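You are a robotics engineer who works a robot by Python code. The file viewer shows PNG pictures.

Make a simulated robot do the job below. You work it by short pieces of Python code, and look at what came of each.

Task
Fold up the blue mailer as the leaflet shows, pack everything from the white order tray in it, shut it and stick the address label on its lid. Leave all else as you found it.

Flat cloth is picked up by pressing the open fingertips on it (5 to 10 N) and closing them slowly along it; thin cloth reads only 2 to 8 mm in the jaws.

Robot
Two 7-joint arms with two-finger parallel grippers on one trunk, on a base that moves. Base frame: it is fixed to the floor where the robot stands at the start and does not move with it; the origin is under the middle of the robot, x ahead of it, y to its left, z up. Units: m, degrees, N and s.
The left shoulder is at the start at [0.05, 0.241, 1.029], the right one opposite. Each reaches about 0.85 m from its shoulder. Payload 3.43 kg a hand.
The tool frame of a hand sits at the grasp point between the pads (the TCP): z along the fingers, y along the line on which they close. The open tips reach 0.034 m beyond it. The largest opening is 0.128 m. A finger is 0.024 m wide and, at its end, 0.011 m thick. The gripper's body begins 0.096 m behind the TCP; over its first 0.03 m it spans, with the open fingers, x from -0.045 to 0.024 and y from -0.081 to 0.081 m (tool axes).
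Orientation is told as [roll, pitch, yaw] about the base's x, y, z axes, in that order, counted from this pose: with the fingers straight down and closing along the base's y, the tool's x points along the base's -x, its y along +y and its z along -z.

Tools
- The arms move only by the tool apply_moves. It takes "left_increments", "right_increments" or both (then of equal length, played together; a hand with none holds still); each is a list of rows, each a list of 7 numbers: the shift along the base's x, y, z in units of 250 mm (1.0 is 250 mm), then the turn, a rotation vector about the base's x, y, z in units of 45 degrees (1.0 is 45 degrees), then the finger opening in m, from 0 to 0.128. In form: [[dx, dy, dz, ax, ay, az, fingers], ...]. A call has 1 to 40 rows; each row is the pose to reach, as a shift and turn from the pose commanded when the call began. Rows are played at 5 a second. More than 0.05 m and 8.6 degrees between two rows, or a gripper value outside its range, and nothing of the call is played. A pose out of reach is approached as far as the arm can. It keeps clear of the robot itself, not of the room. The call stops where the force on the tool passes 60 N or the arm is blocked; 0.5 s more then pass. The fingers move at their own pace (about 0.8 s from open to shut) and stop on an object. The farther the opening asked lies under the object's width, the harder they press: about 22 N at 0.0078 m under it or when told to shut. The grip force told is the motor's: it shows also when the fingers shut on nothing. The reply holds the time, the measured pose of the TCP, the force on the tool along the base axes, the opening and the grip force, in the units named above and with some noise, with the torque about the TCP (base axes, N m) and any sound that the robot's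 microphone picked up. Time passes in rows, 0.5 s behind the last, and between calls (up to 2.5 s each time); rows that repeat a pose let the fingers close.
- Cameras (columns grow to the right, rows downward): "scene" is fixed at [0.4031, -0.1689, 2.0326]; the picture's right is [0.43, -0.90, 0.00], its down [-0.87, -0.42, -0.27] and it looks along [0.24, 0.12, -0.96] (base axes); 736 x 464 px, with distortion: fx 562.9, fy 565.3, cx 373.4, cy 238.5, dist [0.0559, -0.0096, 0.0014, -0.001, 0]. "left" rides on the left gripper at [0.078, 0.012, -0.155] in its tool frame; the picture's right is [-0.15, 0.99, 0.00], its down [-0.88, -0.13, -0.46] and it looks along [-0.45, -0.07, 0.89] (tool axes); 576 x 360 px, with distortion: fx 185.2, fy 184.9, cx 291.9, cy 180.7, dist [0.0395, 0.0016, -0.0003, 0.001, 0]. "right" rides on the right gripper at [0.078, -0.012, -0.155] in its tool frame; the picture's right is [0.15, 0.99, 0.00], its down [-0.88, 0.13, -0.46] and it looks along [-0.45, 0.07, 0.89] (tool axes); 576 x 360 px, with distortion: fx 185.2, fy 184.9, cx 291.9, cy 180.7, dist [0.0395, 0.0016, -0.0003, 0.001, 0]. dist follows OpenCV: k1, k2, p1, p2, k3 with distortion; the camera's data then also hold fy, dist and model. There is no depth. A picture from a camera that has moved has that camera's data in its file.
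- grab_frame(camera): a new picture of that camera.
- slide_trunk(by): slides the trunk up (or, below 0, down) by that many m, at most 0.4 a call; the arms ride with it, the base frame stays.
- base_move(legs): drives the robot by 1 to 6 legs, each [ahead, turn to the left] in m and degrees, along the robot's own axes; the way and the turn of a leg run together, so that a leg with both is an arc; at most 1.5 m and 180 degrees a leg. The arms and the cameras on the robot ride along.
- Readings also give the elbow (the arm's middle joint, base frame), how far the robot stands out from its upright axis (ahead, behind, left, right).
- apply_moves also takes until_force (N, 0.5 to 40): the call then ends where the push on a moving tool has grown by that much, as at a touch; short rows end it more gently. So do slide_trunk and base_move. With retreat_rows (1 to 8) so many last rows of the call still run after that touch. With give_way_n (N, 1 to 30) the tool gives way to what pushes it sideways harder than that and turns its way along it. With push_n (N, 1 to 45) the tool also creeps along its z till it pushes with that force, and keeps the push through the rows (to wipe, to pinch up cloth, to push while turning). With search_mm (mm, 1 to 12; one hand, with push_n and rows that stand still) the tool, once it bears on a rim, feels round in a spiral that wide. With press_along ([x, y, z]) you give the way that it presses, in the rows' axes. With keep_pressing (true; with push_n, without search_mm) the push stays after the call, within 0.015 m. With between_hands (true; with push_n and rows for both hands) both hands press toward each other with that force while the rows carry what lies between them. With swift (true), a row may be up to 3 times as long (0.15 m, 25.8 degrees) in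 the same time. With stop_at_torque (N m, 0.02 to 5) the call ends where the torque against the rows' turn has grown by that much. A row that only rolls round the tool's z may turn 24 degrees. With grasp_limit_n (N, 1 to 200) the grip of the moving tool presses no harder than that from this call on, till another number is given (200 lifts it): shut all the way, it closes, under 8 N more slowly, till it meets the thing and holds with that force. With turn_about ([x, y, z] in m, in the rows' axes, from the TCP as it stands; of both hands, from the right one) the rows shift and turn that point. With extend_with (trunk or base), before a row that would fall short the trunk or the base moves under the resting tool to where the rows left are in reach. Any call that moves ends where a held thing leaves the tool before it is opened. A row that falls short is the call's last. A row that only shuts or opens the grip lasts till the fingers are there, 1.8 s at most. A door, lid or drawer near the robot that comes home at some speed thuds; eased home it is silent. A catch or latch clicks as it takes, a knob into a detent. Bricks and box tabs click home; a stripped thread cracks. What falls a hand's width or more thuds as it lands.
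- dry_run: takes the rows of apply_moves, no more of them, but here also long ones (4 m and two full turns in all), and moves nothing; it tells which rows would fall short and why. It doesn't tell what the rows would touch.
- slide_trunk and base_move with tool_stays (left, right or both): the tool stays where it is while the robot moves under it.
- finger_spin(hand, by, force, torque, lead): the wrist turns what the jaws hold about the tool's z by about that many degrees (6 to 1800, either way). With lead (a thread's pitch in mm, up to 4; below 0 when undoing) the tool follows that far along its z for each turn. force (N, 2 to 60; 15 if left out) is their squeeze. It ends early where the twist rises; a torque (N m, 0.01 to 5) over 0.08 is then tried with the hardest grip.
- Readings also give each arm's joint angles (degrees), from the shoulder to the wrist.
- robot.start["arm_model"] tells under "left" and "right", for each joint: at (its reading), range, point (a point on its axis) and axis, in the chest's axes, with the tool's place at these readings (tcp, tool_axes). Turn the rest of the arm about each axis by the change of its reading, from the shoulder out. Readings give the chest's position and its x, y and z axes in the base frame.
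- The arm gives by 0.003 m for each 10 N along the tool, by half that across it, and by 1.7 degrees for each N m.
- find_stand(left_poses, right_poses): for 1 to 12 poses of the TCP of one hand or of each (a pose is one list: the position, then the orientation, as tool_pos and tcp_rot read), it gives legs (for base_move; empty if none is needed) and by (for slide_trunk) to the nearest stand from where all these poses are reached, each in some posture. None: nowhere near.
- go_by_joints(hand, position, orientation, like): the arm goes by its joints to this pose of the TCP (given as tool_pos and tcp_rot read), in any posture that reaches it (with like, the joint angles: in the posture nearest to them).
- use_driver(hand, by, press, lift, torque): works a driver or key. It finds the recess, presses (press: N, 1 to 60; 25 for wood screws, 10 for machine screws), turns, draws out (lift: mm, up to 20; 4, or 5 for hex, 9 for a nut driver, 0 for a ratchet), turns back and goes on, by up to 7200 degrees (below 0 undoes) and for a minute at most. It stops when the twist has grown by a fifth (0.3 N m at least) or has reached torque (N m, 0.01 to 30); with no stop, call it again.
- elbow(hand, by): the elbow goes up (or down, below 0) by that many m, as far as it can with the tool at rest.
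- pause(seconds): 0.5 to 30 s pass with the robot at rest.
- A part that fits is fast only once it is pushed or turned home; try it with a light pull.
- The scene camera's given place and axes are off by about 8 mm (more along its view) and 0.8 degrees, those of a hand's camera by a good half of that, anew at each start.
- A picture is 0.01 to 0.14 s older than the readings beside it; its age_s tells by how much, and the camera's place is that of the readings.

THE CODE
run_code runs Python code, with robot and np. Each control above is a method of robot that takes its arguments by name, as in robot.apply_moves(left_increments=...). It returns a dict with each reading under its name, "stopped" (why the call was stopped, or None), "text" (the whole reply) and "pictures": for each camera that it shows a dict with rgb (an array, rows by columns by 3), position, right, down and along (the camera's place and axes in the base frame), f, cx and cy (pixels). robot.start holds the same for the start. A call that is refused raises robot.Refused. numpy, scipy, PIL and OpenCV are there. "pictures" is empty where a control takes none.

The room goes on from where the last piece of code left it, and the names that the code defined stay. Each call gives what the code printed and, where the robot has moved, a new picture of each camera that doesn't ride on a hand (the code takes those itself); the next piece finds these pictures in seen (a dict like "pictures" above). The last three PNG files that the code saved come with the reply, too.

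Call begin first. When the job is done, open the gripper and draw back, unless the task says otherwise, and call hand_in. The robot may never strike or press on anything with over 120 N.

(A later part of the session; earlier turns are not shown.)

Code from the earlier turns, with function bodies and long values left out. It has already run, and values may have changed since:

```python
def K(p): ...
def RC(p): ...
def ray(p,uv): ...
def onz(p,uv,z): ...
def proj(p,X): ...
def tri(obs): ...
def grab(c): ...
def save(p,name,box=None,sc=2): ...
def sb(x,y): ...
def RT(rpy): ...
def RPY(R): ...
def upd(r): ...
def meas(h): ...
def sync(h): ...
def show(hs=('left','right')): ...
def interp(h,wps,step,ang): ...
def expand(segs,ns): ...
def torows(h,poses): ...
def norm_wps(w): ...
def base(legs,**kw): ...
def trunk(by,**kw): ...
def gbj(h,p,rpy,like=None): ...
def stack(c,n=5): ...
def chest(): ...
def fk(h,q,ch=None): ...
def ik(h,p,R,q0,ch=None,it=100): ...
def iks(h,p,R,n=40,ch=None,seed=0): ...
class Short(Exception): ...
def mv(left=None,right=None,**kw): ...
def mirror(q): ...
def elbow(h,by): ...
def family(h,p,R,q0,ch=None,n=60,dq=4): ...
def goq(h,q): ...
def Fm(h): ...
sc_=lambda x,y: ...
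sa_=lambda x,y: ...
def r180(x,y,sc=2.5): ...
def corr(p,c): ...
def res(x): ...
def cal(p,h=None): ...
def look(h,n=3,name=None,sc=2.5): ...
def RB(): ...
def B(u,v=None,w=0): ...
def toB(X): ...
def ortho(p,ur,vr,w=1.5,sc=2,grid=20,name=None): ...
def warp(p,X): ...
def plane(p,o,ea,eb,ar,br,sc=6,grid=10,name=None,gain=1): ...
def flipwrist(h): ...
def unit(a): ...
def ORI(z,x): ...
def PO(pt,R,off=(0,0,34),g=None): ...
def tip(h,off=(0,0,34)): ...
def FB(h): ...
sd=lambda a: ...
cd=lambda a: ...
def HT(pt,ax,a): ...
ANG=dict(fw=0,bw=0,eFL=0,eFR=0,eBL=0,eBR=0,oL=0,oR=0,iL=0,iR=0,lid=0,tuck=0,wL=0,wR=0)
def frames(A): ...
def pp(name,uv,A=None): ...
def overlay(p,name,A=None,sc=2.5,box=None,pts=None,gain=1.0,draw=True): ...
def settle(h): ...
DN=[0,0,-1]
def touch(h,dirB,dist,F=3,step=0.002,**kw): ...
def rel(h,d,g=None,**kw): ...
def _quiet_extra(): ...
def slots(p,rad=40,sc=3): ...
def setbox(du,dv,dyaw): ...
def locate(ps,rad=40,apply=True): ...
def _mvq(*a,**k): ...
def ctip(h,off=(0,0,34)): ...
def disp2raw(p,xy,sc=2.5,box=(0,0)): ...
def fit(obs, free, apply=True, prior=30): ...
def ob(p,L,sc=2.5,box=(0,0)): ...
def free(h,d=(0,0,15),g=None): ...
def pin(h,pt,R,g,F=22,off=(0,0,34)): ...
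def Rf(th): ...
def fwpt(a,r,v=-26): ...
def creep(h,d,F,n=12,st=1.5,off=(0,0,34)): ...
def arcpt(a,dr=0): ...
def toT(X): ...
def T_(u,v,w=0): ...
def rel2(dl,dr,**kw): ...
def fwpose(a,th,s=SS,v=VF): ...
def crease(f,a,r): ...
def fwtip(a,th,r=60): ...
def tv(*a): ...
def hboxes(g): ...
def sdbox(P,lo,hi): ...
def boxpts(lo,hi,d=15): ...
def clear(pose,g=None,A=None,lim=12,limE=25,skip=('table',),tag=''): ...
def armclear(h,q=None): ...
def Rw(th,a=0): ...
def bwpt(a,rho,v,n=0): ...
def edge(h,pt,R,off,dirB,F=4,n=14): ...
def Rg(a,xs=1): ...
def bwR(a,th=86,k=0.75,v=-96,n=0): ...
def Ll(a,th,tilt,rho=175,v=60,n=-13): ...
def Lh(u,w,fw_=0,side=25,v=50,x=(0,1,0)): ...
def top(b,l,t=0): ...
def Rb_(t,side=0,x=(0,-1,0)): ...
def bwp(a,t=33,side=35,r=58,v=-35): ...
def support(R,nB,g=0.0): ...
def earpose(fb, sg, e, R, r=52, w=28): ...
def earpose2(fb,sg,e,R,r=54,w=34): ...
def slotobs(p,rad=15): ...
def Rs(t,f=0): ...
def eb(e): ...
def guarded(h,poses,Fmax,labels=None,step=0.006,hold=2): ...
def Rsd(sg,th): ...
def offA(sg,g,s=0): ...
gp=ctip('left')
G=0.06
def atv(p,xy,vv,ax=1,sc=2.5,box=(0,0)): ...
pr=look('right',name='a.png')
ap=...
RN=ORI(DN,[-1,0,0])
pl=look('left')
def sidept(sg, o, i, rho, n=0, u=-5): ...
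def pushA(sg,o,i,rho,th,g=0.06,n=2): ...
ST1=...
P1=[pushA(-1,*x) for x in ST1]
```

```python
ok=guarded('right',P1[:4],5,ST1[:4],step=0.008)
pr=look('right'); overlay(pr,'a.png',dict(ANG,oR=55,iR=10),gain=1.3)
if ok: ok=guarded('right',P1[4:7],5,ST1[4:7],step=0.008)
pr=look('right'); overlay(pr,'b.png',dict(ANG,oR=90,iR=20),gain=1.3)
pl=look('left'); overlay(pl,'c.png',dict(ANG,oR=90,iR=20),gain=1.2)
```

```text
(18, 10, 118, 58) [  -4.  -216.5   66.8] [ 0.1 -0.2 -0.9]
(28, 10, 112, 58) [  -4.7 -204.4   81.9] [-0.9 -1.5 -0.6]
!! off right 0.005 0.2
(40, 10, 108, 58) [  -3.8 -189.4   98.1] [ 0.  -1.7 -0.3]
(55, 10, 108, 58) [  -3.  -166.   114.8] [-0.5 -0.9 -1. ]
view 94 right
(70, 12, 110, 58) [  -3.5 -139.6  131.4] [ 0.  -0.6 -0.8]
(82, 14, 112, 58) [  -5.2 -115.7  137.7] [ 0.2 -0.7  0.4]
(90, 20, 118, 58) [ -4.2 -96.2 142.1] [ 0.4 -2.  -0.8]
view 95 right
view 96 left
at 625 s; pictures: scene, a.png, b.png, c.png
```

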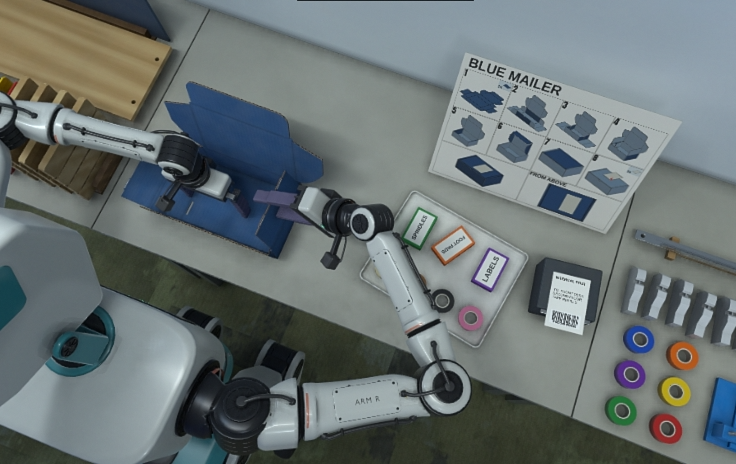

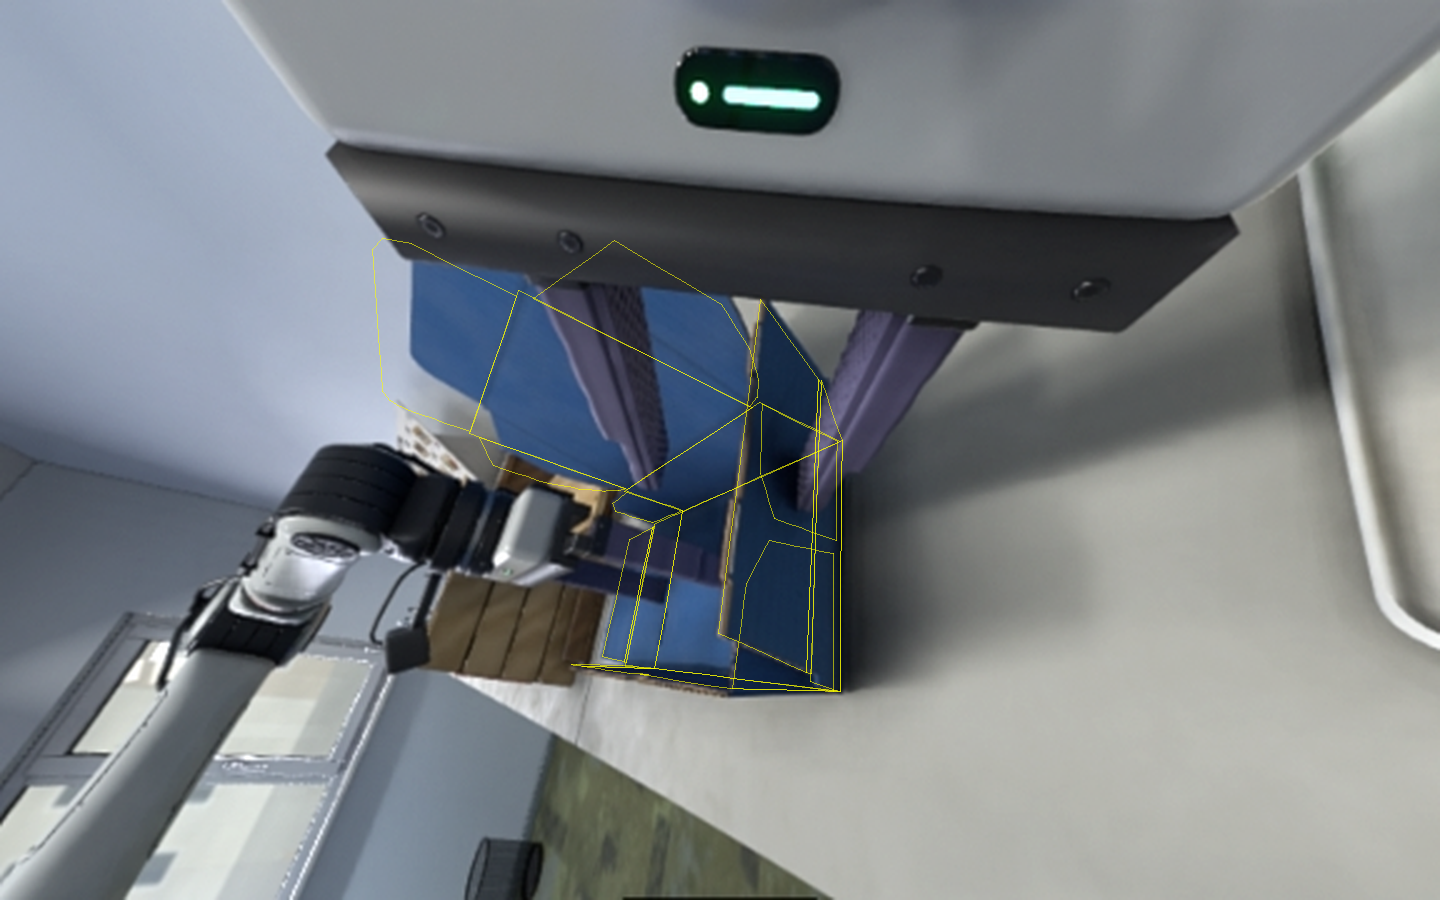

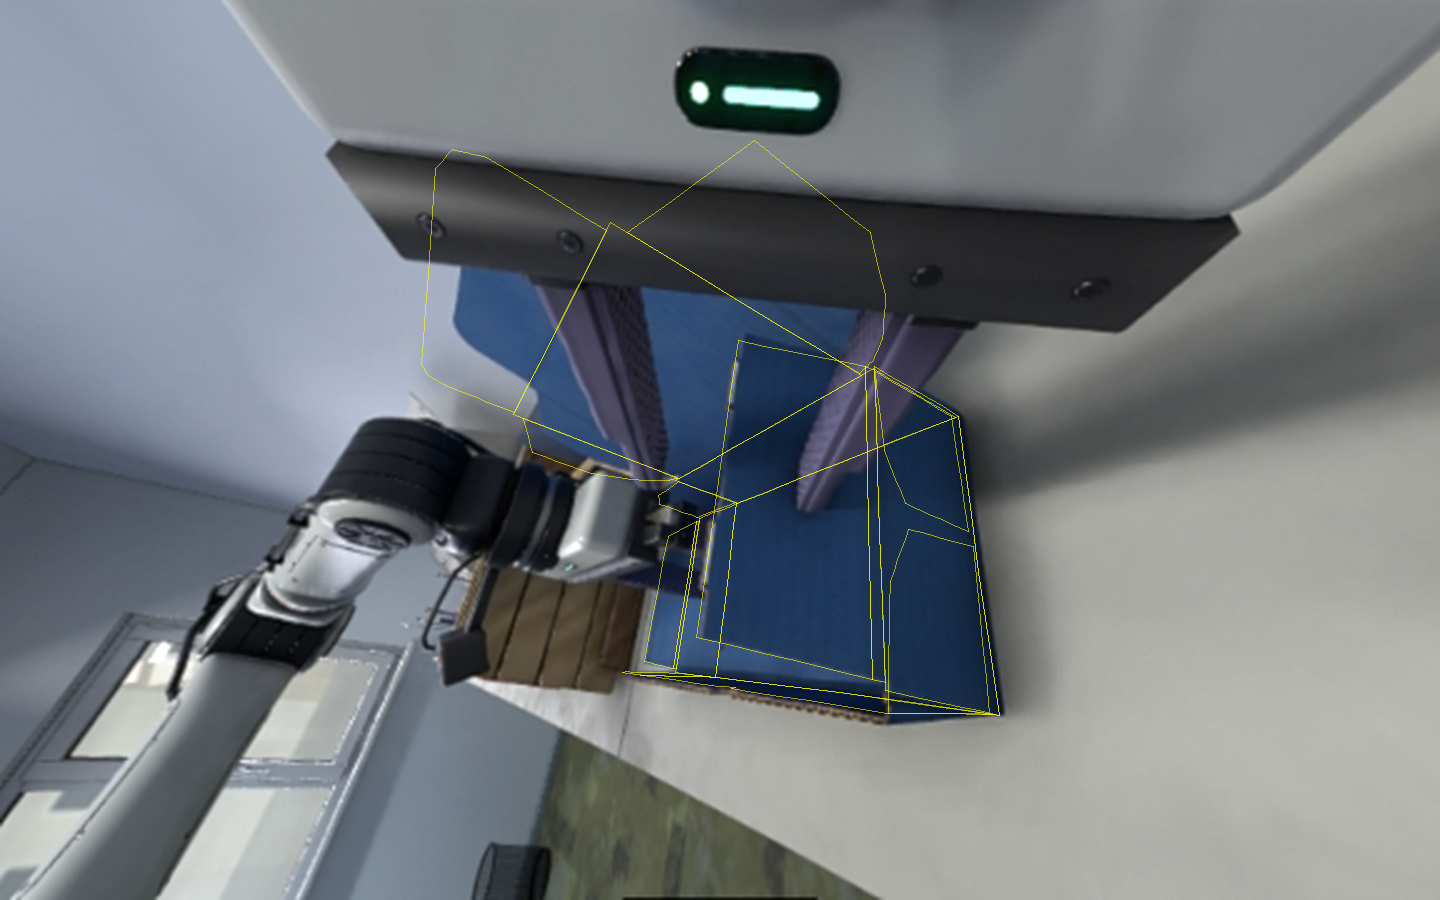

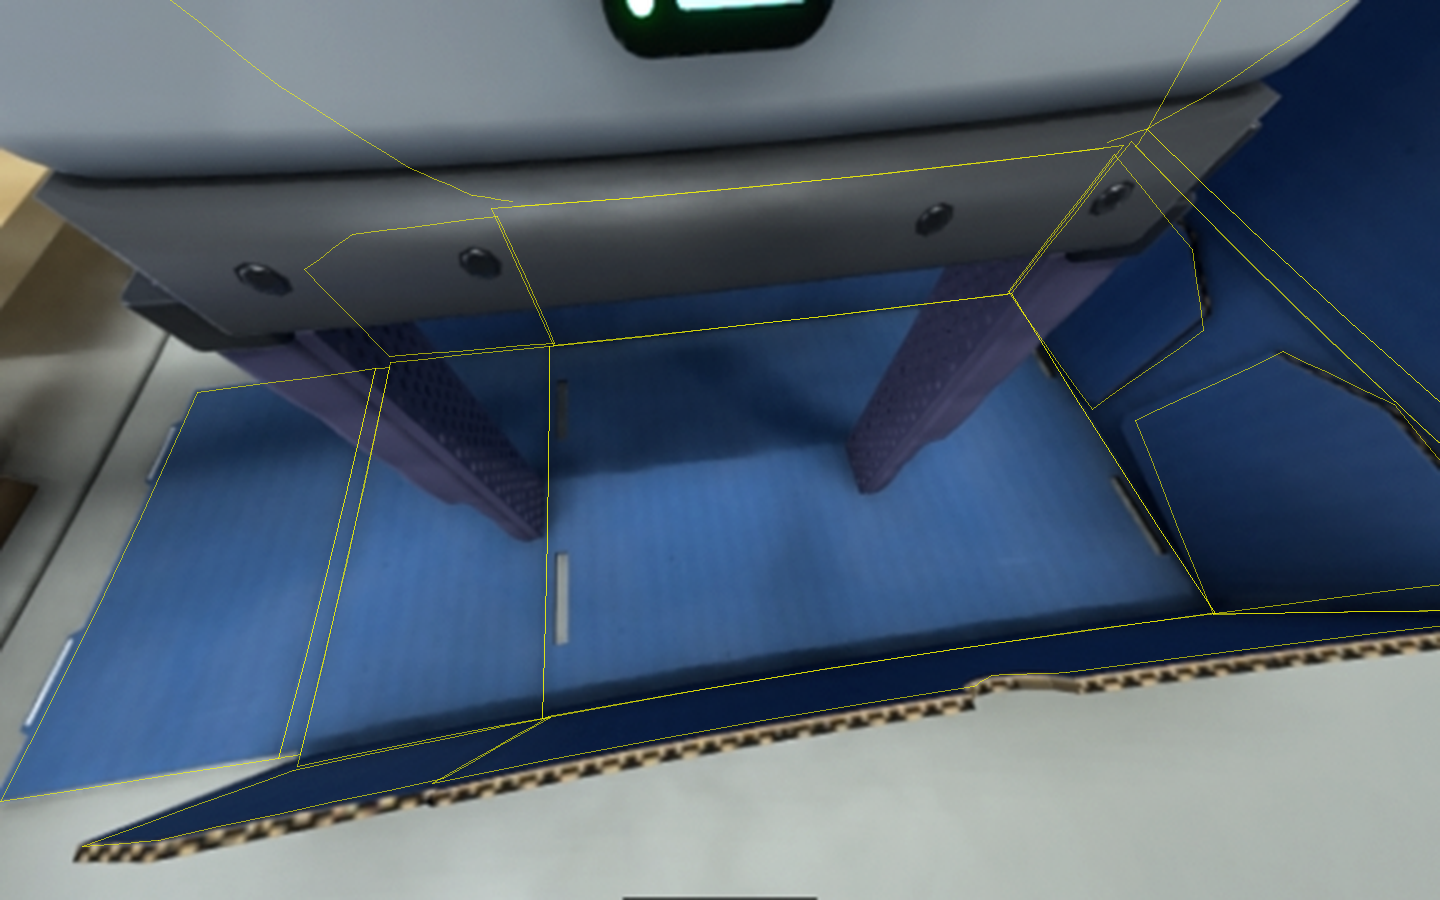

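```python
ANG.update(fw=82,bw=86,eFR=90,eBR=90)
ok=guarded('right',P1[7:11],7,ST1[7:11],step=0.008)
pr=look('right'); overlay(pr,'a.png',dict(ANG,oR=90,iR=100),gain=1.3)
if ok: ok=guarded('right',P1[11:],7,ST1[11:],step=0.008)
pr=look('right'); overlay(pr,'b.png',dict(ANG,oR=90,iR=128),gain=1.3)
pl=look('left'); overlay(pl,'c.png',dict(ANG,oR=90,iR=128),gain=1.2)
```

```text
!! off right 0.0054 0.3
(90, 40, 125, 55) [ -5.9 -72.4 150.1] [ 0.5 -2.7 -0.3]
(90, 60, 128, 50) [ -4.4 -54.2 136.9] [ 0.3 -3.1  0.4]
!! off right 0.0071 0.6
(90, 80, 128, 45) [ -5.1 -46.2 122.6] [-1.8 -3.7  6.3]
GUARD
view 97 right
view 98 right
view 99 left
at 629 s; pictures: scene, a.png, b.png, c.png
```

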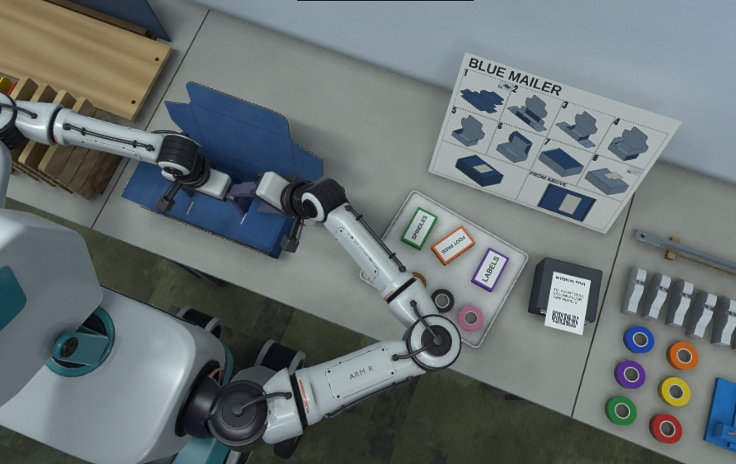

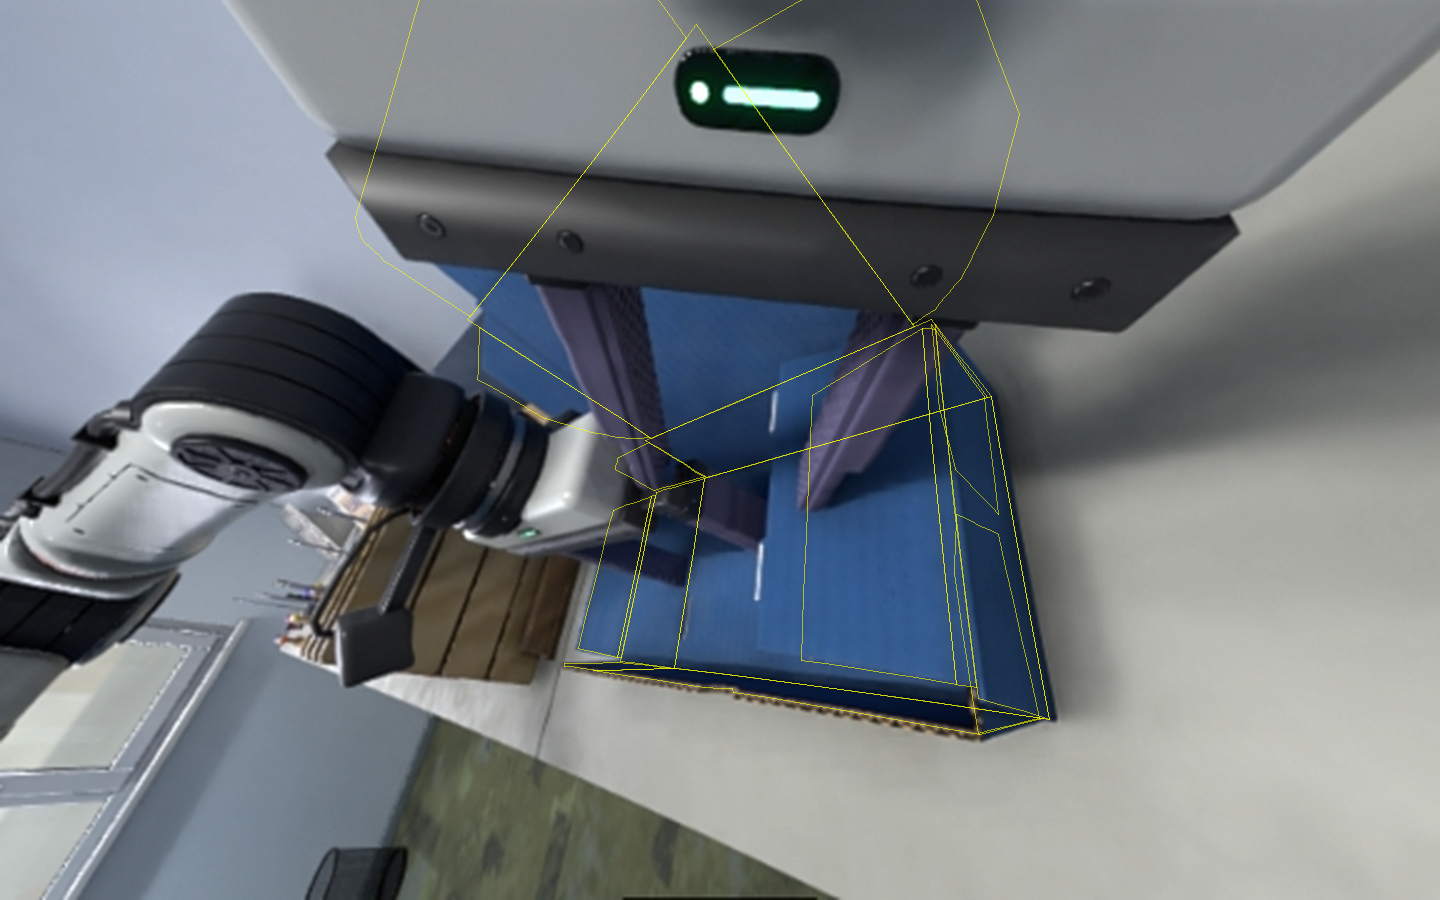

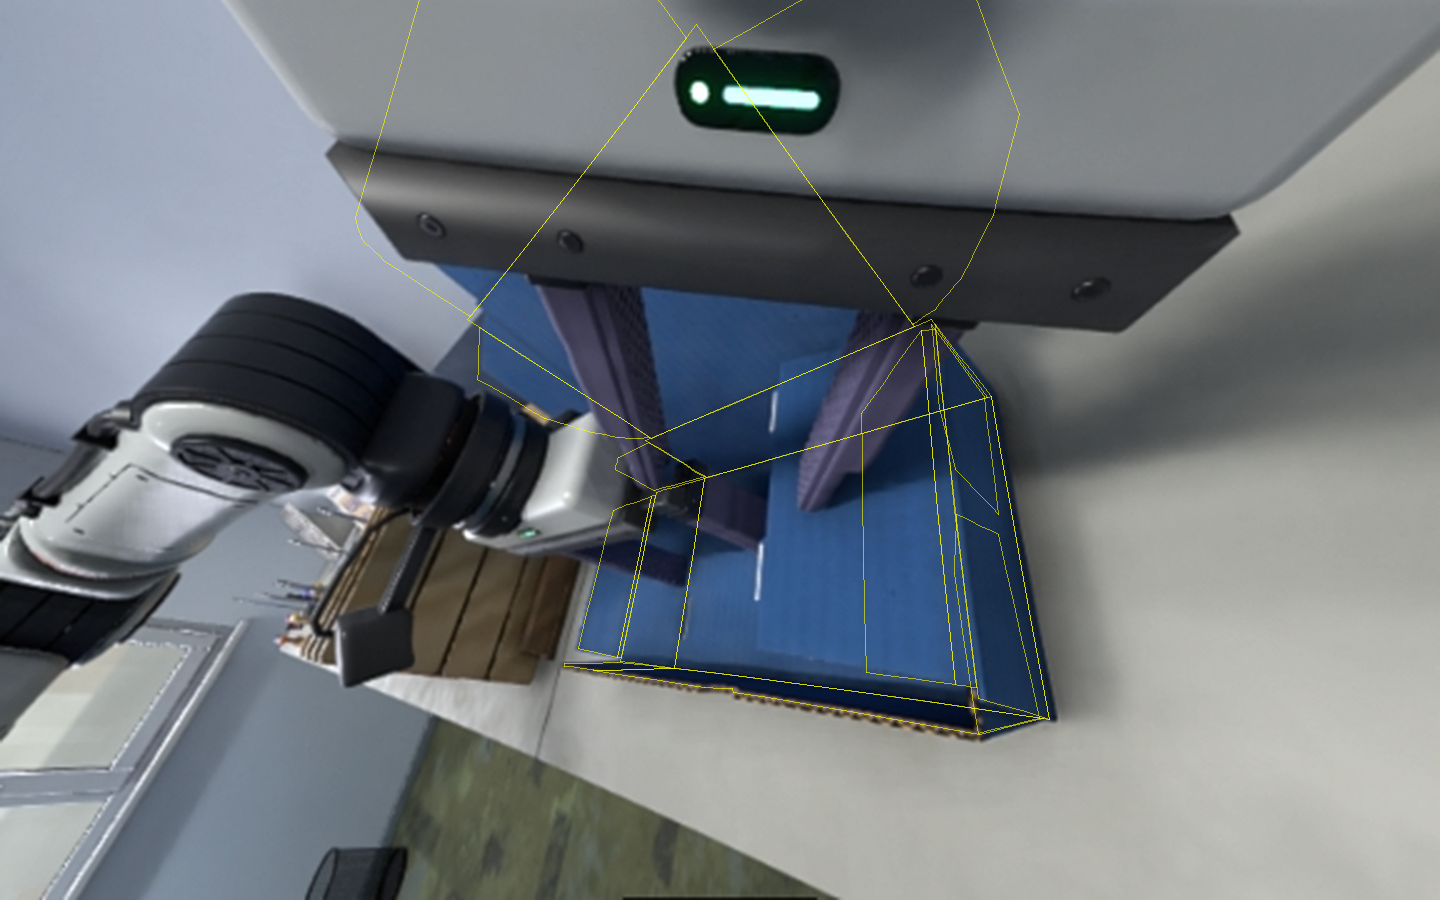

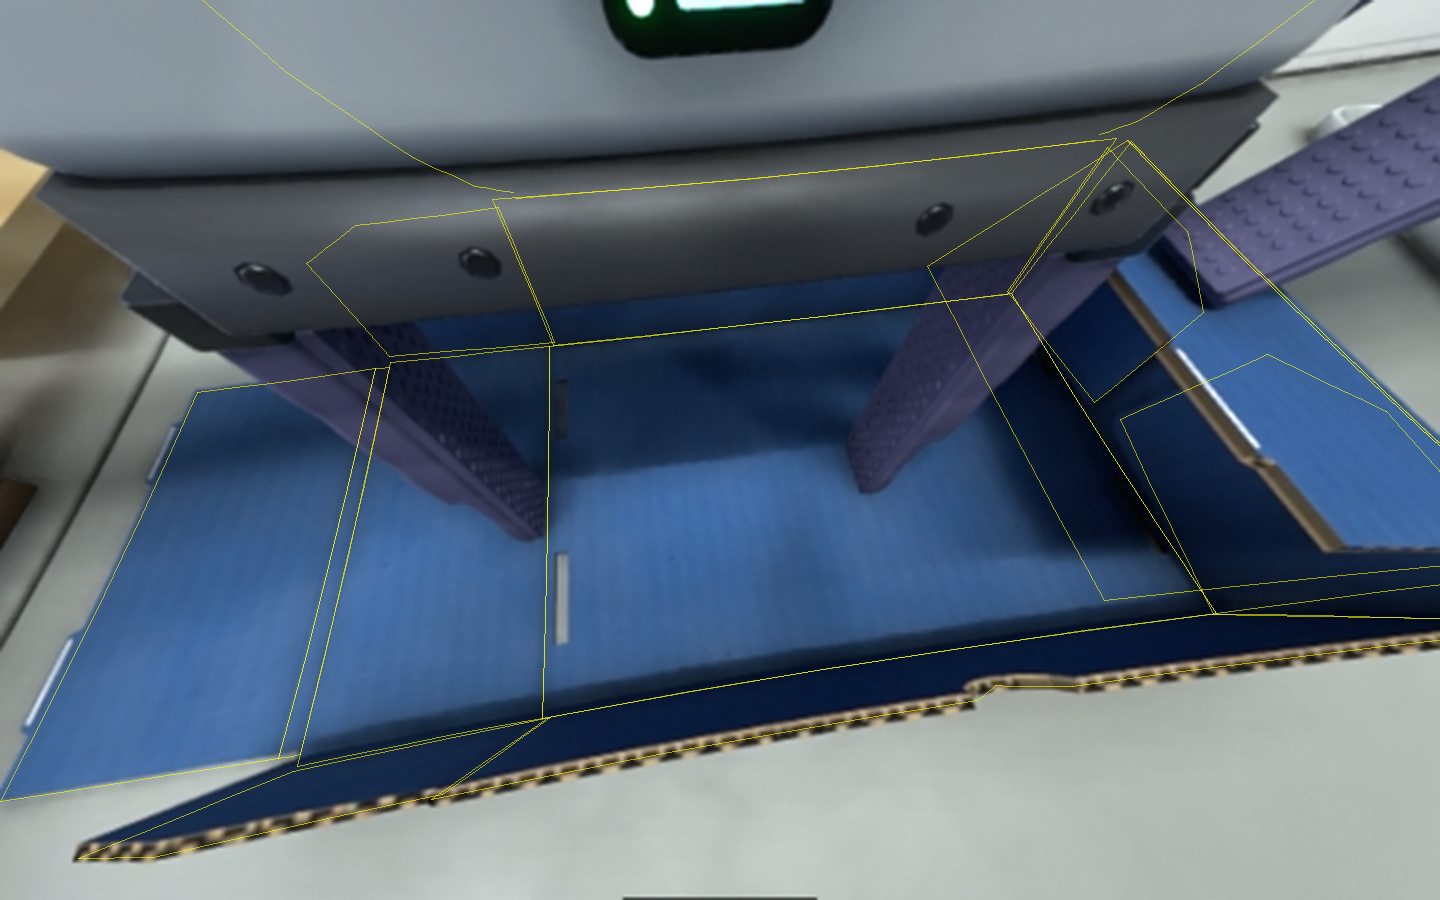

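```python
print(FB('left'))
mv(right=[pushA(-1,90,55,128,50)],step=0.008,hold=2,quiet=True); print(FB('right'),FB('left'))
mv(right=[pushA(-1,85,40,128,50,n=6)],step=0.008,hold=1,quiet=True)
mv(right=[pushA(-1,85,40,128,50,g=0.012,n=12)],step=0.004,hold=3,quiet=True); print(FB('right'),FB('left'))
settle('right')
ST2=[(90,50,128,50),(90,65,128,48),(90,80,128,45),(90,92,128,42),(90,104,128,36),(90,116,128,30),(90,128,128,22)]
P2=[pushA(-1,*x,g=0.012) for x in ST2]
ok=guarded('right',P2[:4],7,ST2[:4],step=0.008)
pr=look('right'); overlay(pr,'a.png',dict(ANG,oR=90,iR=92),gain=1.3)
```

```text
[-3.1213  5.9149 29.44  ]
[-0.7675 -0.6475  0.76  ] [-3.8082  5.2707 30.    ]
[ 0.6021 -0.0009  2.24  ] [-3.0947  4.8087 30.09  ]
(90, 50, 128, 50) [ -5.9 -69.9 127.4] [ 0.6 -1.2  0.5]
(90, 65, 128, 48) [ -5.3 -63.  116. ] [-0.9 -1.6  1.5]
(90, 80, 128, 45) [ -4.5 -56.2 104.6] [1.4 0.5 2.4]
(90, 92, 128, 42) [ -4.8 -54.   93.5] [-0.1  0.3  2.3]
view 100 right
at 640 s; pictures: scene, a.png
```

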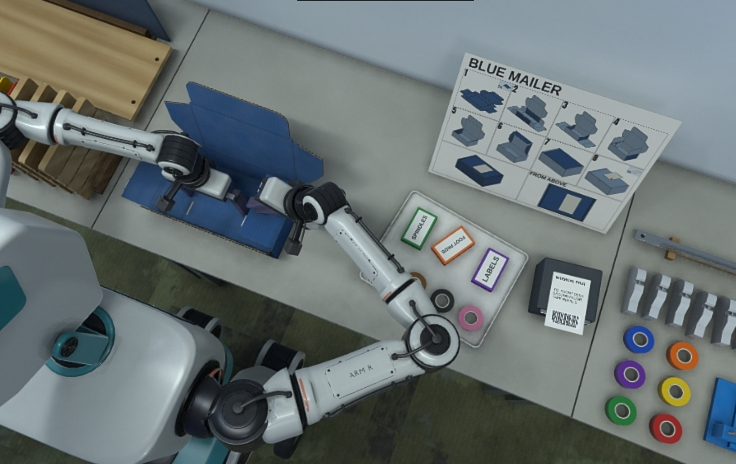

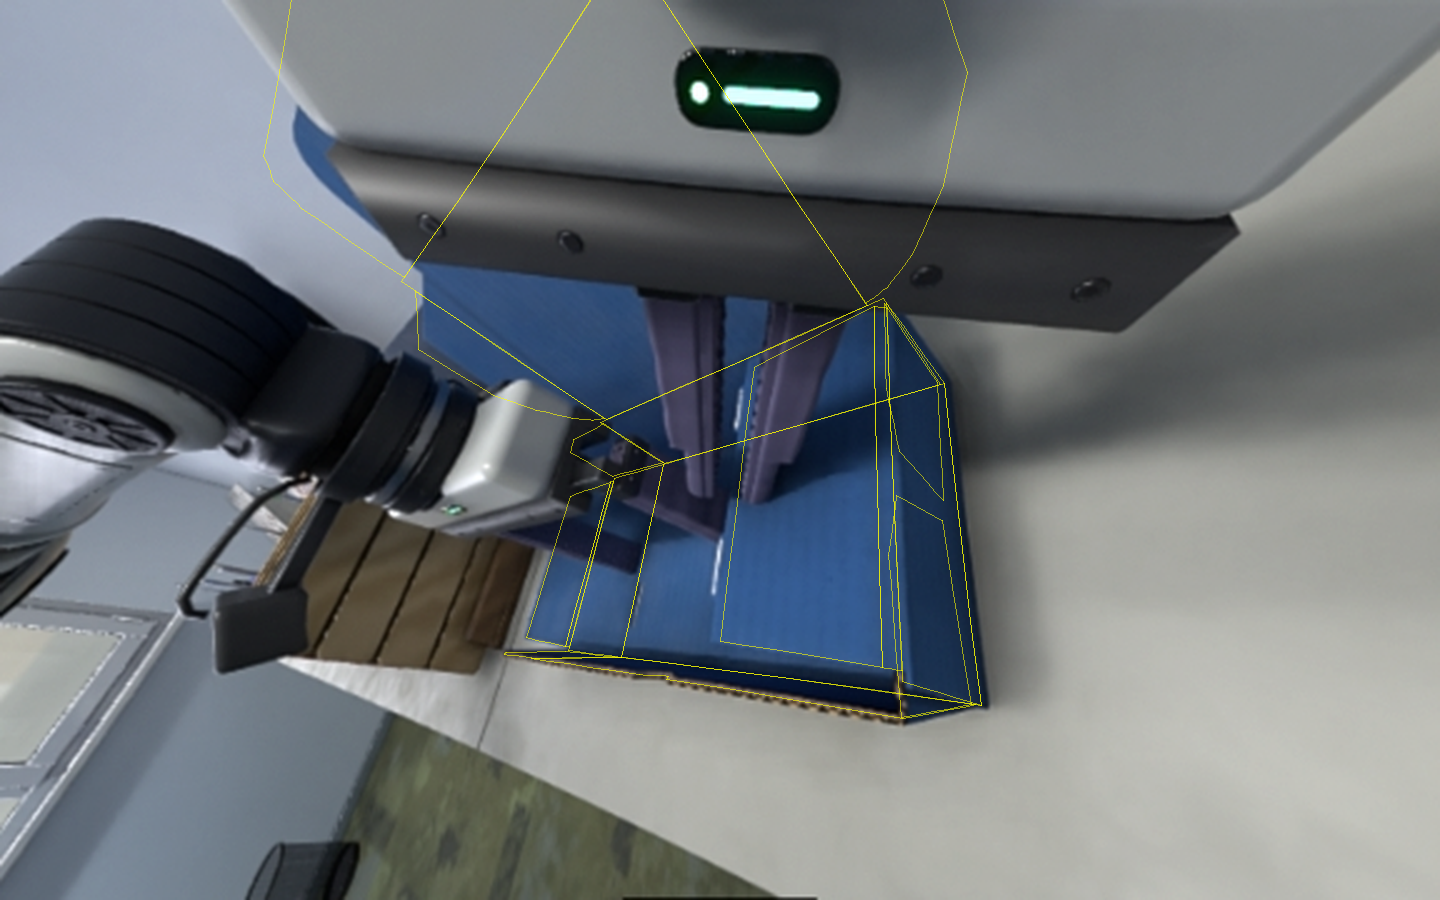

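```python
ok=guarded('right',P2[4:],8,ST2[4:],step=0.008)
pr=look('right'); overlay(pr,'a.png',dict(ANG,oR=88,iR=128),gain=1.3)
pl=look('left'); overlay(pl,'b.png',dict(ANG,oR=88,iR=128),gain=1.2)
```

```text
(90, 104, 128, 36) [ -3.7 -53.4  82.3] [0.7 0.4 3.9]
(90, 116, 128, 30) [ -4.8 -55.3  68.6] [-0.1  0.3  2.8]
(90, 128, 128, 22) [ -4.  -57.9  57.8] [0.2 0.5 2.8]
view 101 right
view 102 left
at 643 s; pictures: scene, a.png, b.png
```

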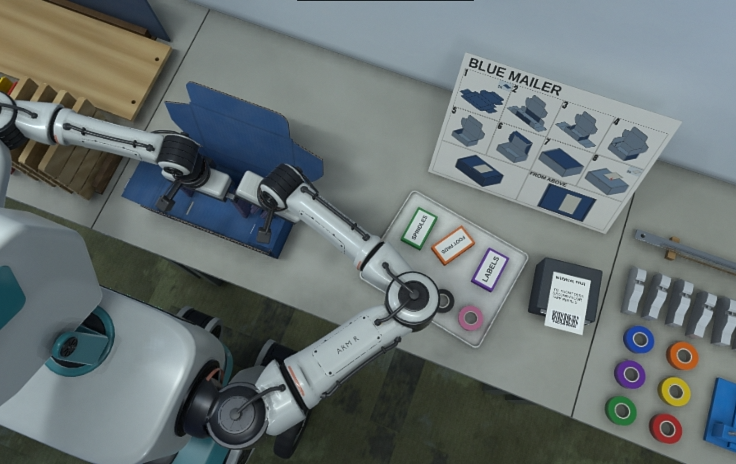

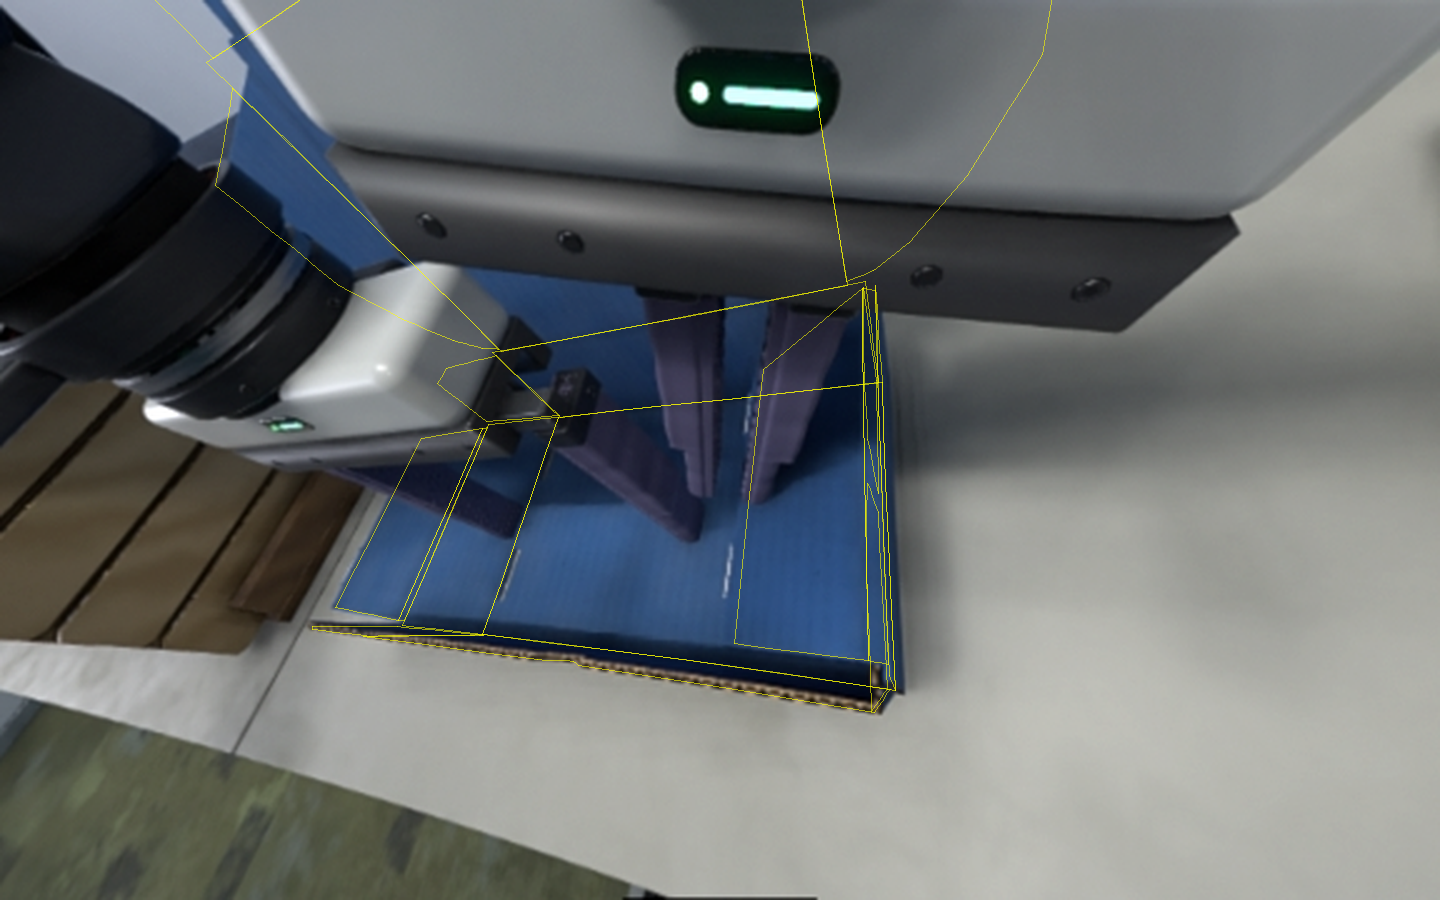

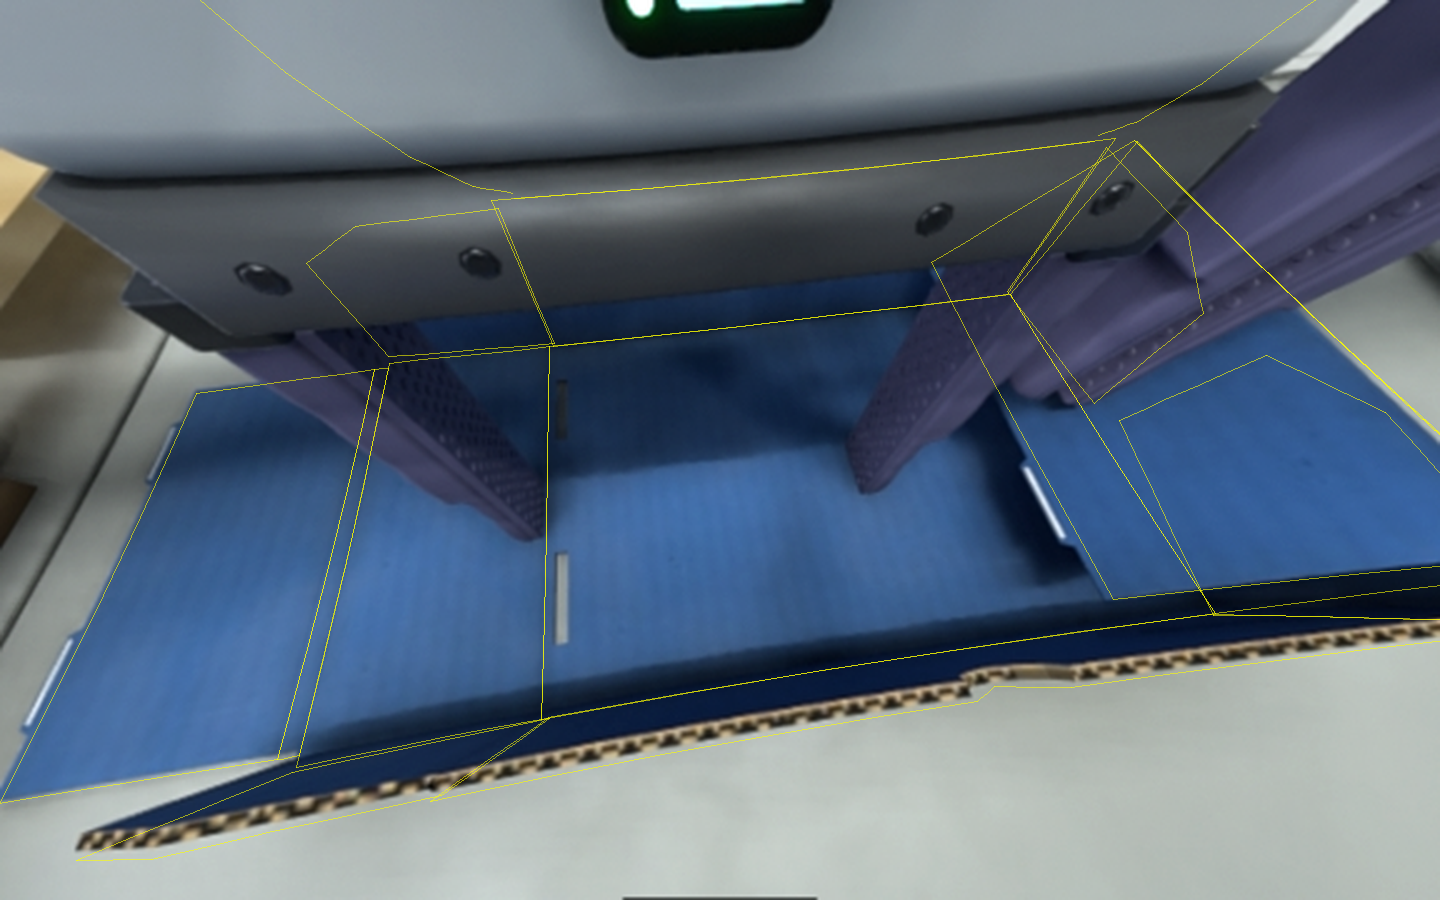

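```python
import inspect
ANG.update(fw=85,oR=88,iR=126)
show()
p=look('scene'); overlay(p,'s.png',sc=4,box=(170,60,420,260),draw=False)
p=look('right'); overlay(p,'r.png',sc=2.5,draw=False)
p=look('left'); overlay(p,'l.png',sc=2.5,draw=False)
```

```text
L p [0.6374 0.3511 0.8364] rpy [0.0, -0.3, 4.9] F [-2.7, 5.3, 29.6] T [0.07, 0.22, 0.0] w 0.1279 gf 0.1 J [90, 26, -102, 105, 86, -78, 80]
R p [0.6519 0.227  0.8893] rpy [22.0, -0.2, 4.6] F [-0.5, 0.9, 3.1] T [0.03, 0.02, 0.01] w 0.0118 gf 0.1 J [85, 38, -90, 110, 92, -68, 71]
view 103 scene
view 104 right
view 105 left
at 643 s; pictures: s.png, r.png, l.png
```

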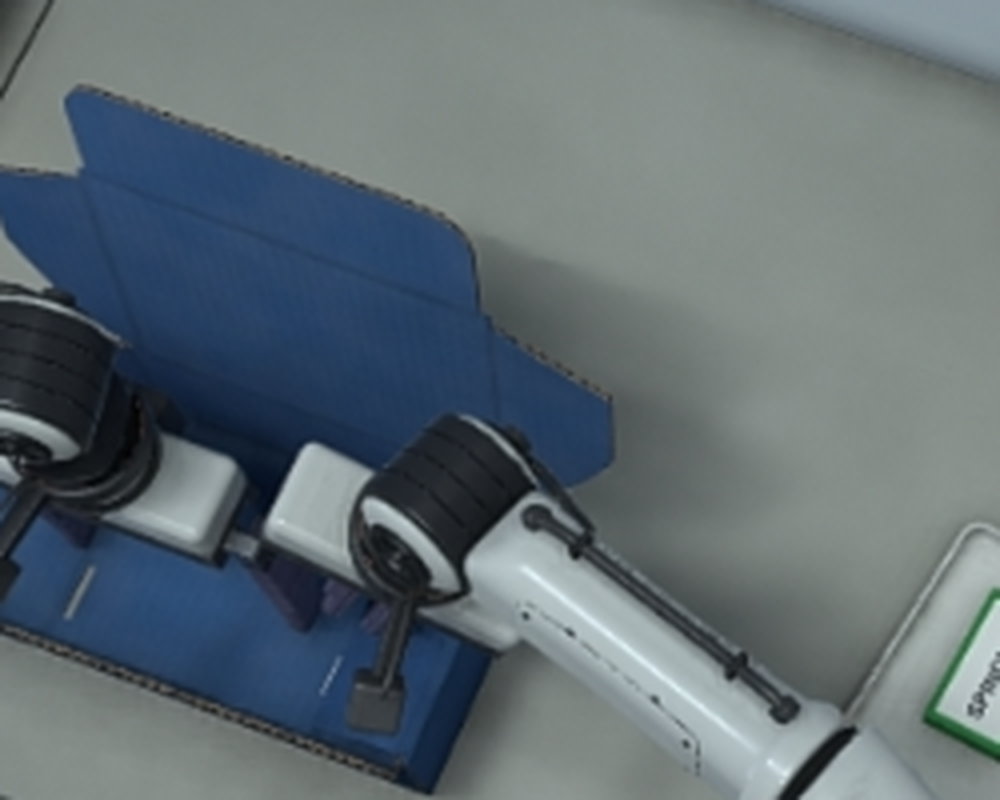

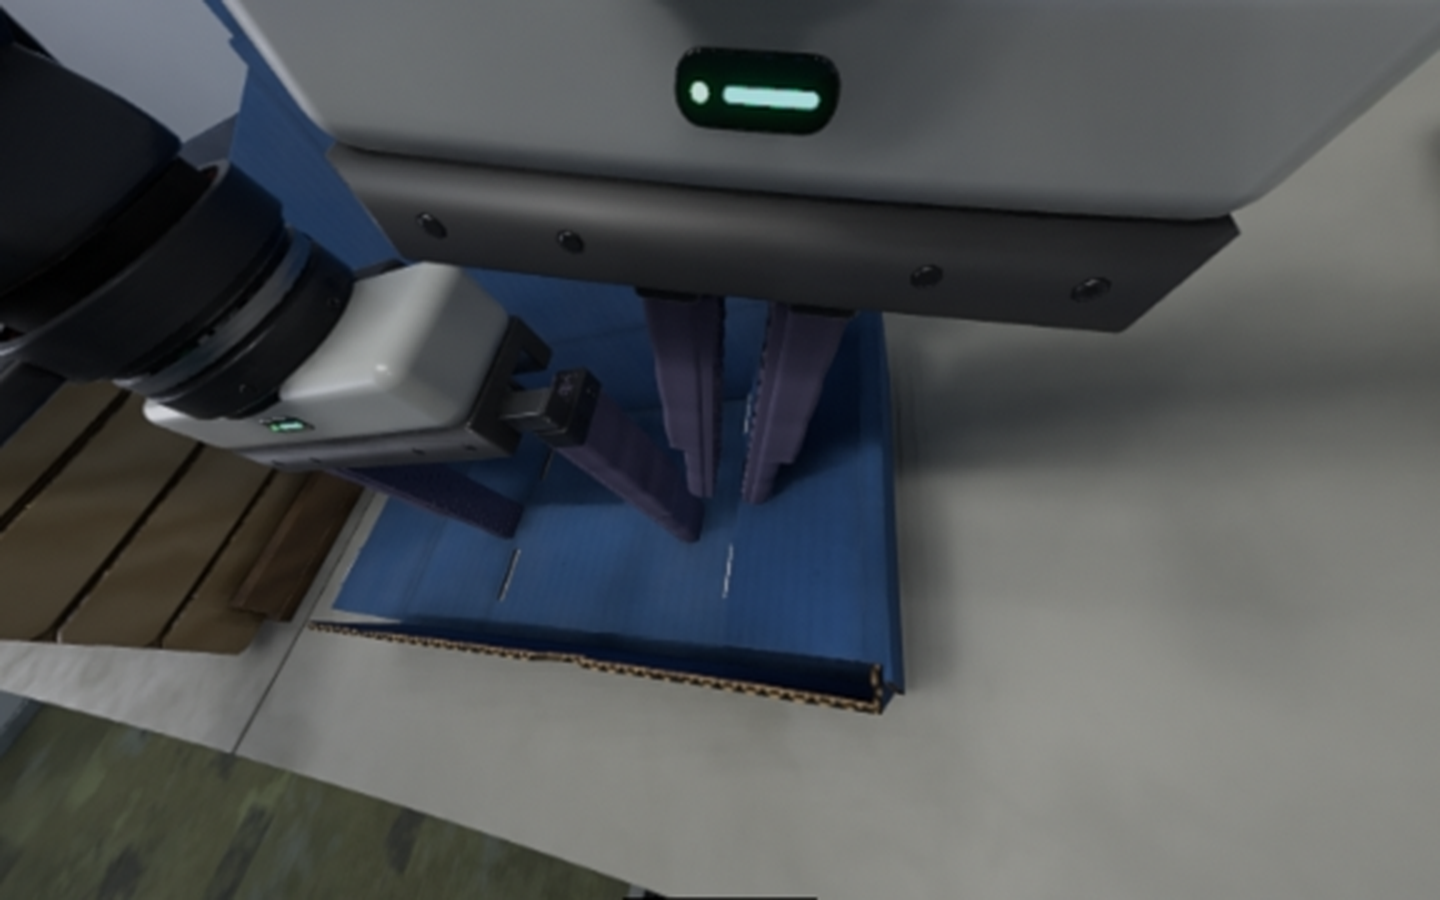

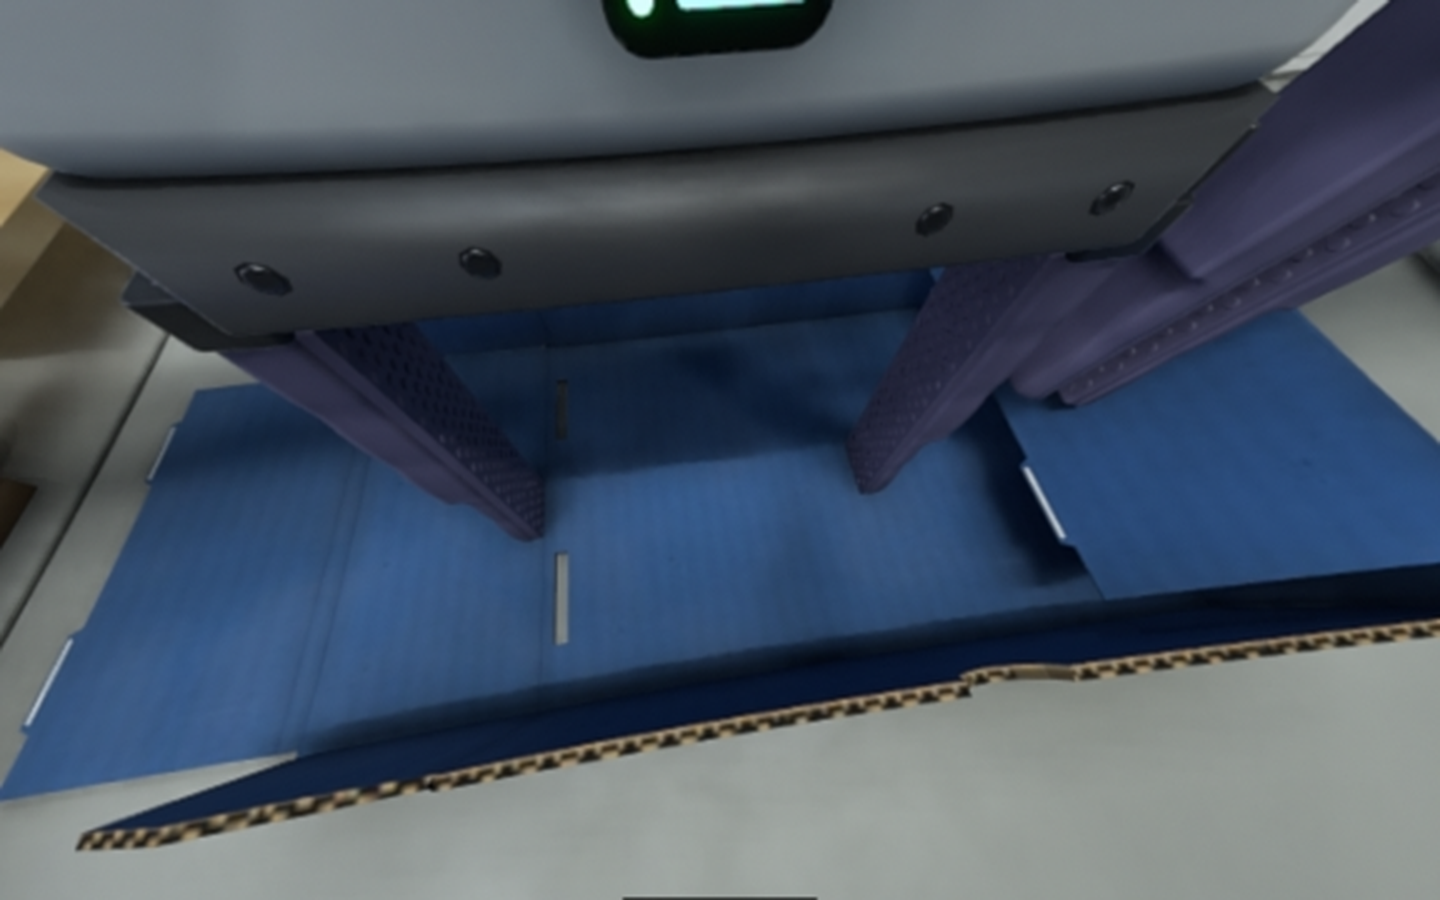

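```python
seq=[(90,115),(88,100),(82,90),(74,80),(66,72),(58,62),(52,52)]
poses=[pushA(-1,o,i,128,22,g=0.012) for o,i in seq]
guarded('right',poses,12,labels=seq,step=0.01,hold=2)
rel('right',[0,0,25],quiet=True,hold=1)
show()
p=look('right'); overlay(p,'r.png',sc=2.5,draw=False)
p=look('left'); overlay(p,'l.png',sc=2.5,draw=False)
```

```text
(90, 115) [ -3.  -54.8  67.1] [-1.3 -0.3  1.6]
(88, 100) [ -2.8 -53.3  81.1] [-0.5 -0.1  1. ]
(82, 90) [ -5.4 -63.6  93.8] [-0.1 -0.5  0.6]
(74, 80) [ -5.3 -89.  103.9] [ 0.1 -0.2  0.6]
(66, 72) [  -5.9 -108.7  111.4] [-0.2 -0.2  0.4]
(58, 62) [  -6.  -130.   115.6] [0.1 0.1 0.8]
(52, 52) [  -4.8 -151.6  115.2] [ 0.6 -0.   0.7]
L p [0.6372 0.3509 0.837 ] rpy [0.0, -0.2, 4.9] F [-4.5, 4.5, 30.0] T [0.1, 0.23, 0.03] w 0.1279 gf 0.0 J [89, 26, -102, 105, 86, -78, 80]
R p [0.6596 0.1339 0.9711] rpy [22.1, 0.1, 4.7] F [0.1, 0.3, -0.2] T [0.02, 0.04, -0.04] w 0.0122 gf 0.0 J [91, 53, -82, 113, 105, -79, 60]
view 106 right
view 107 left
at 651 s; pictures: scene, r.png, l.png
```

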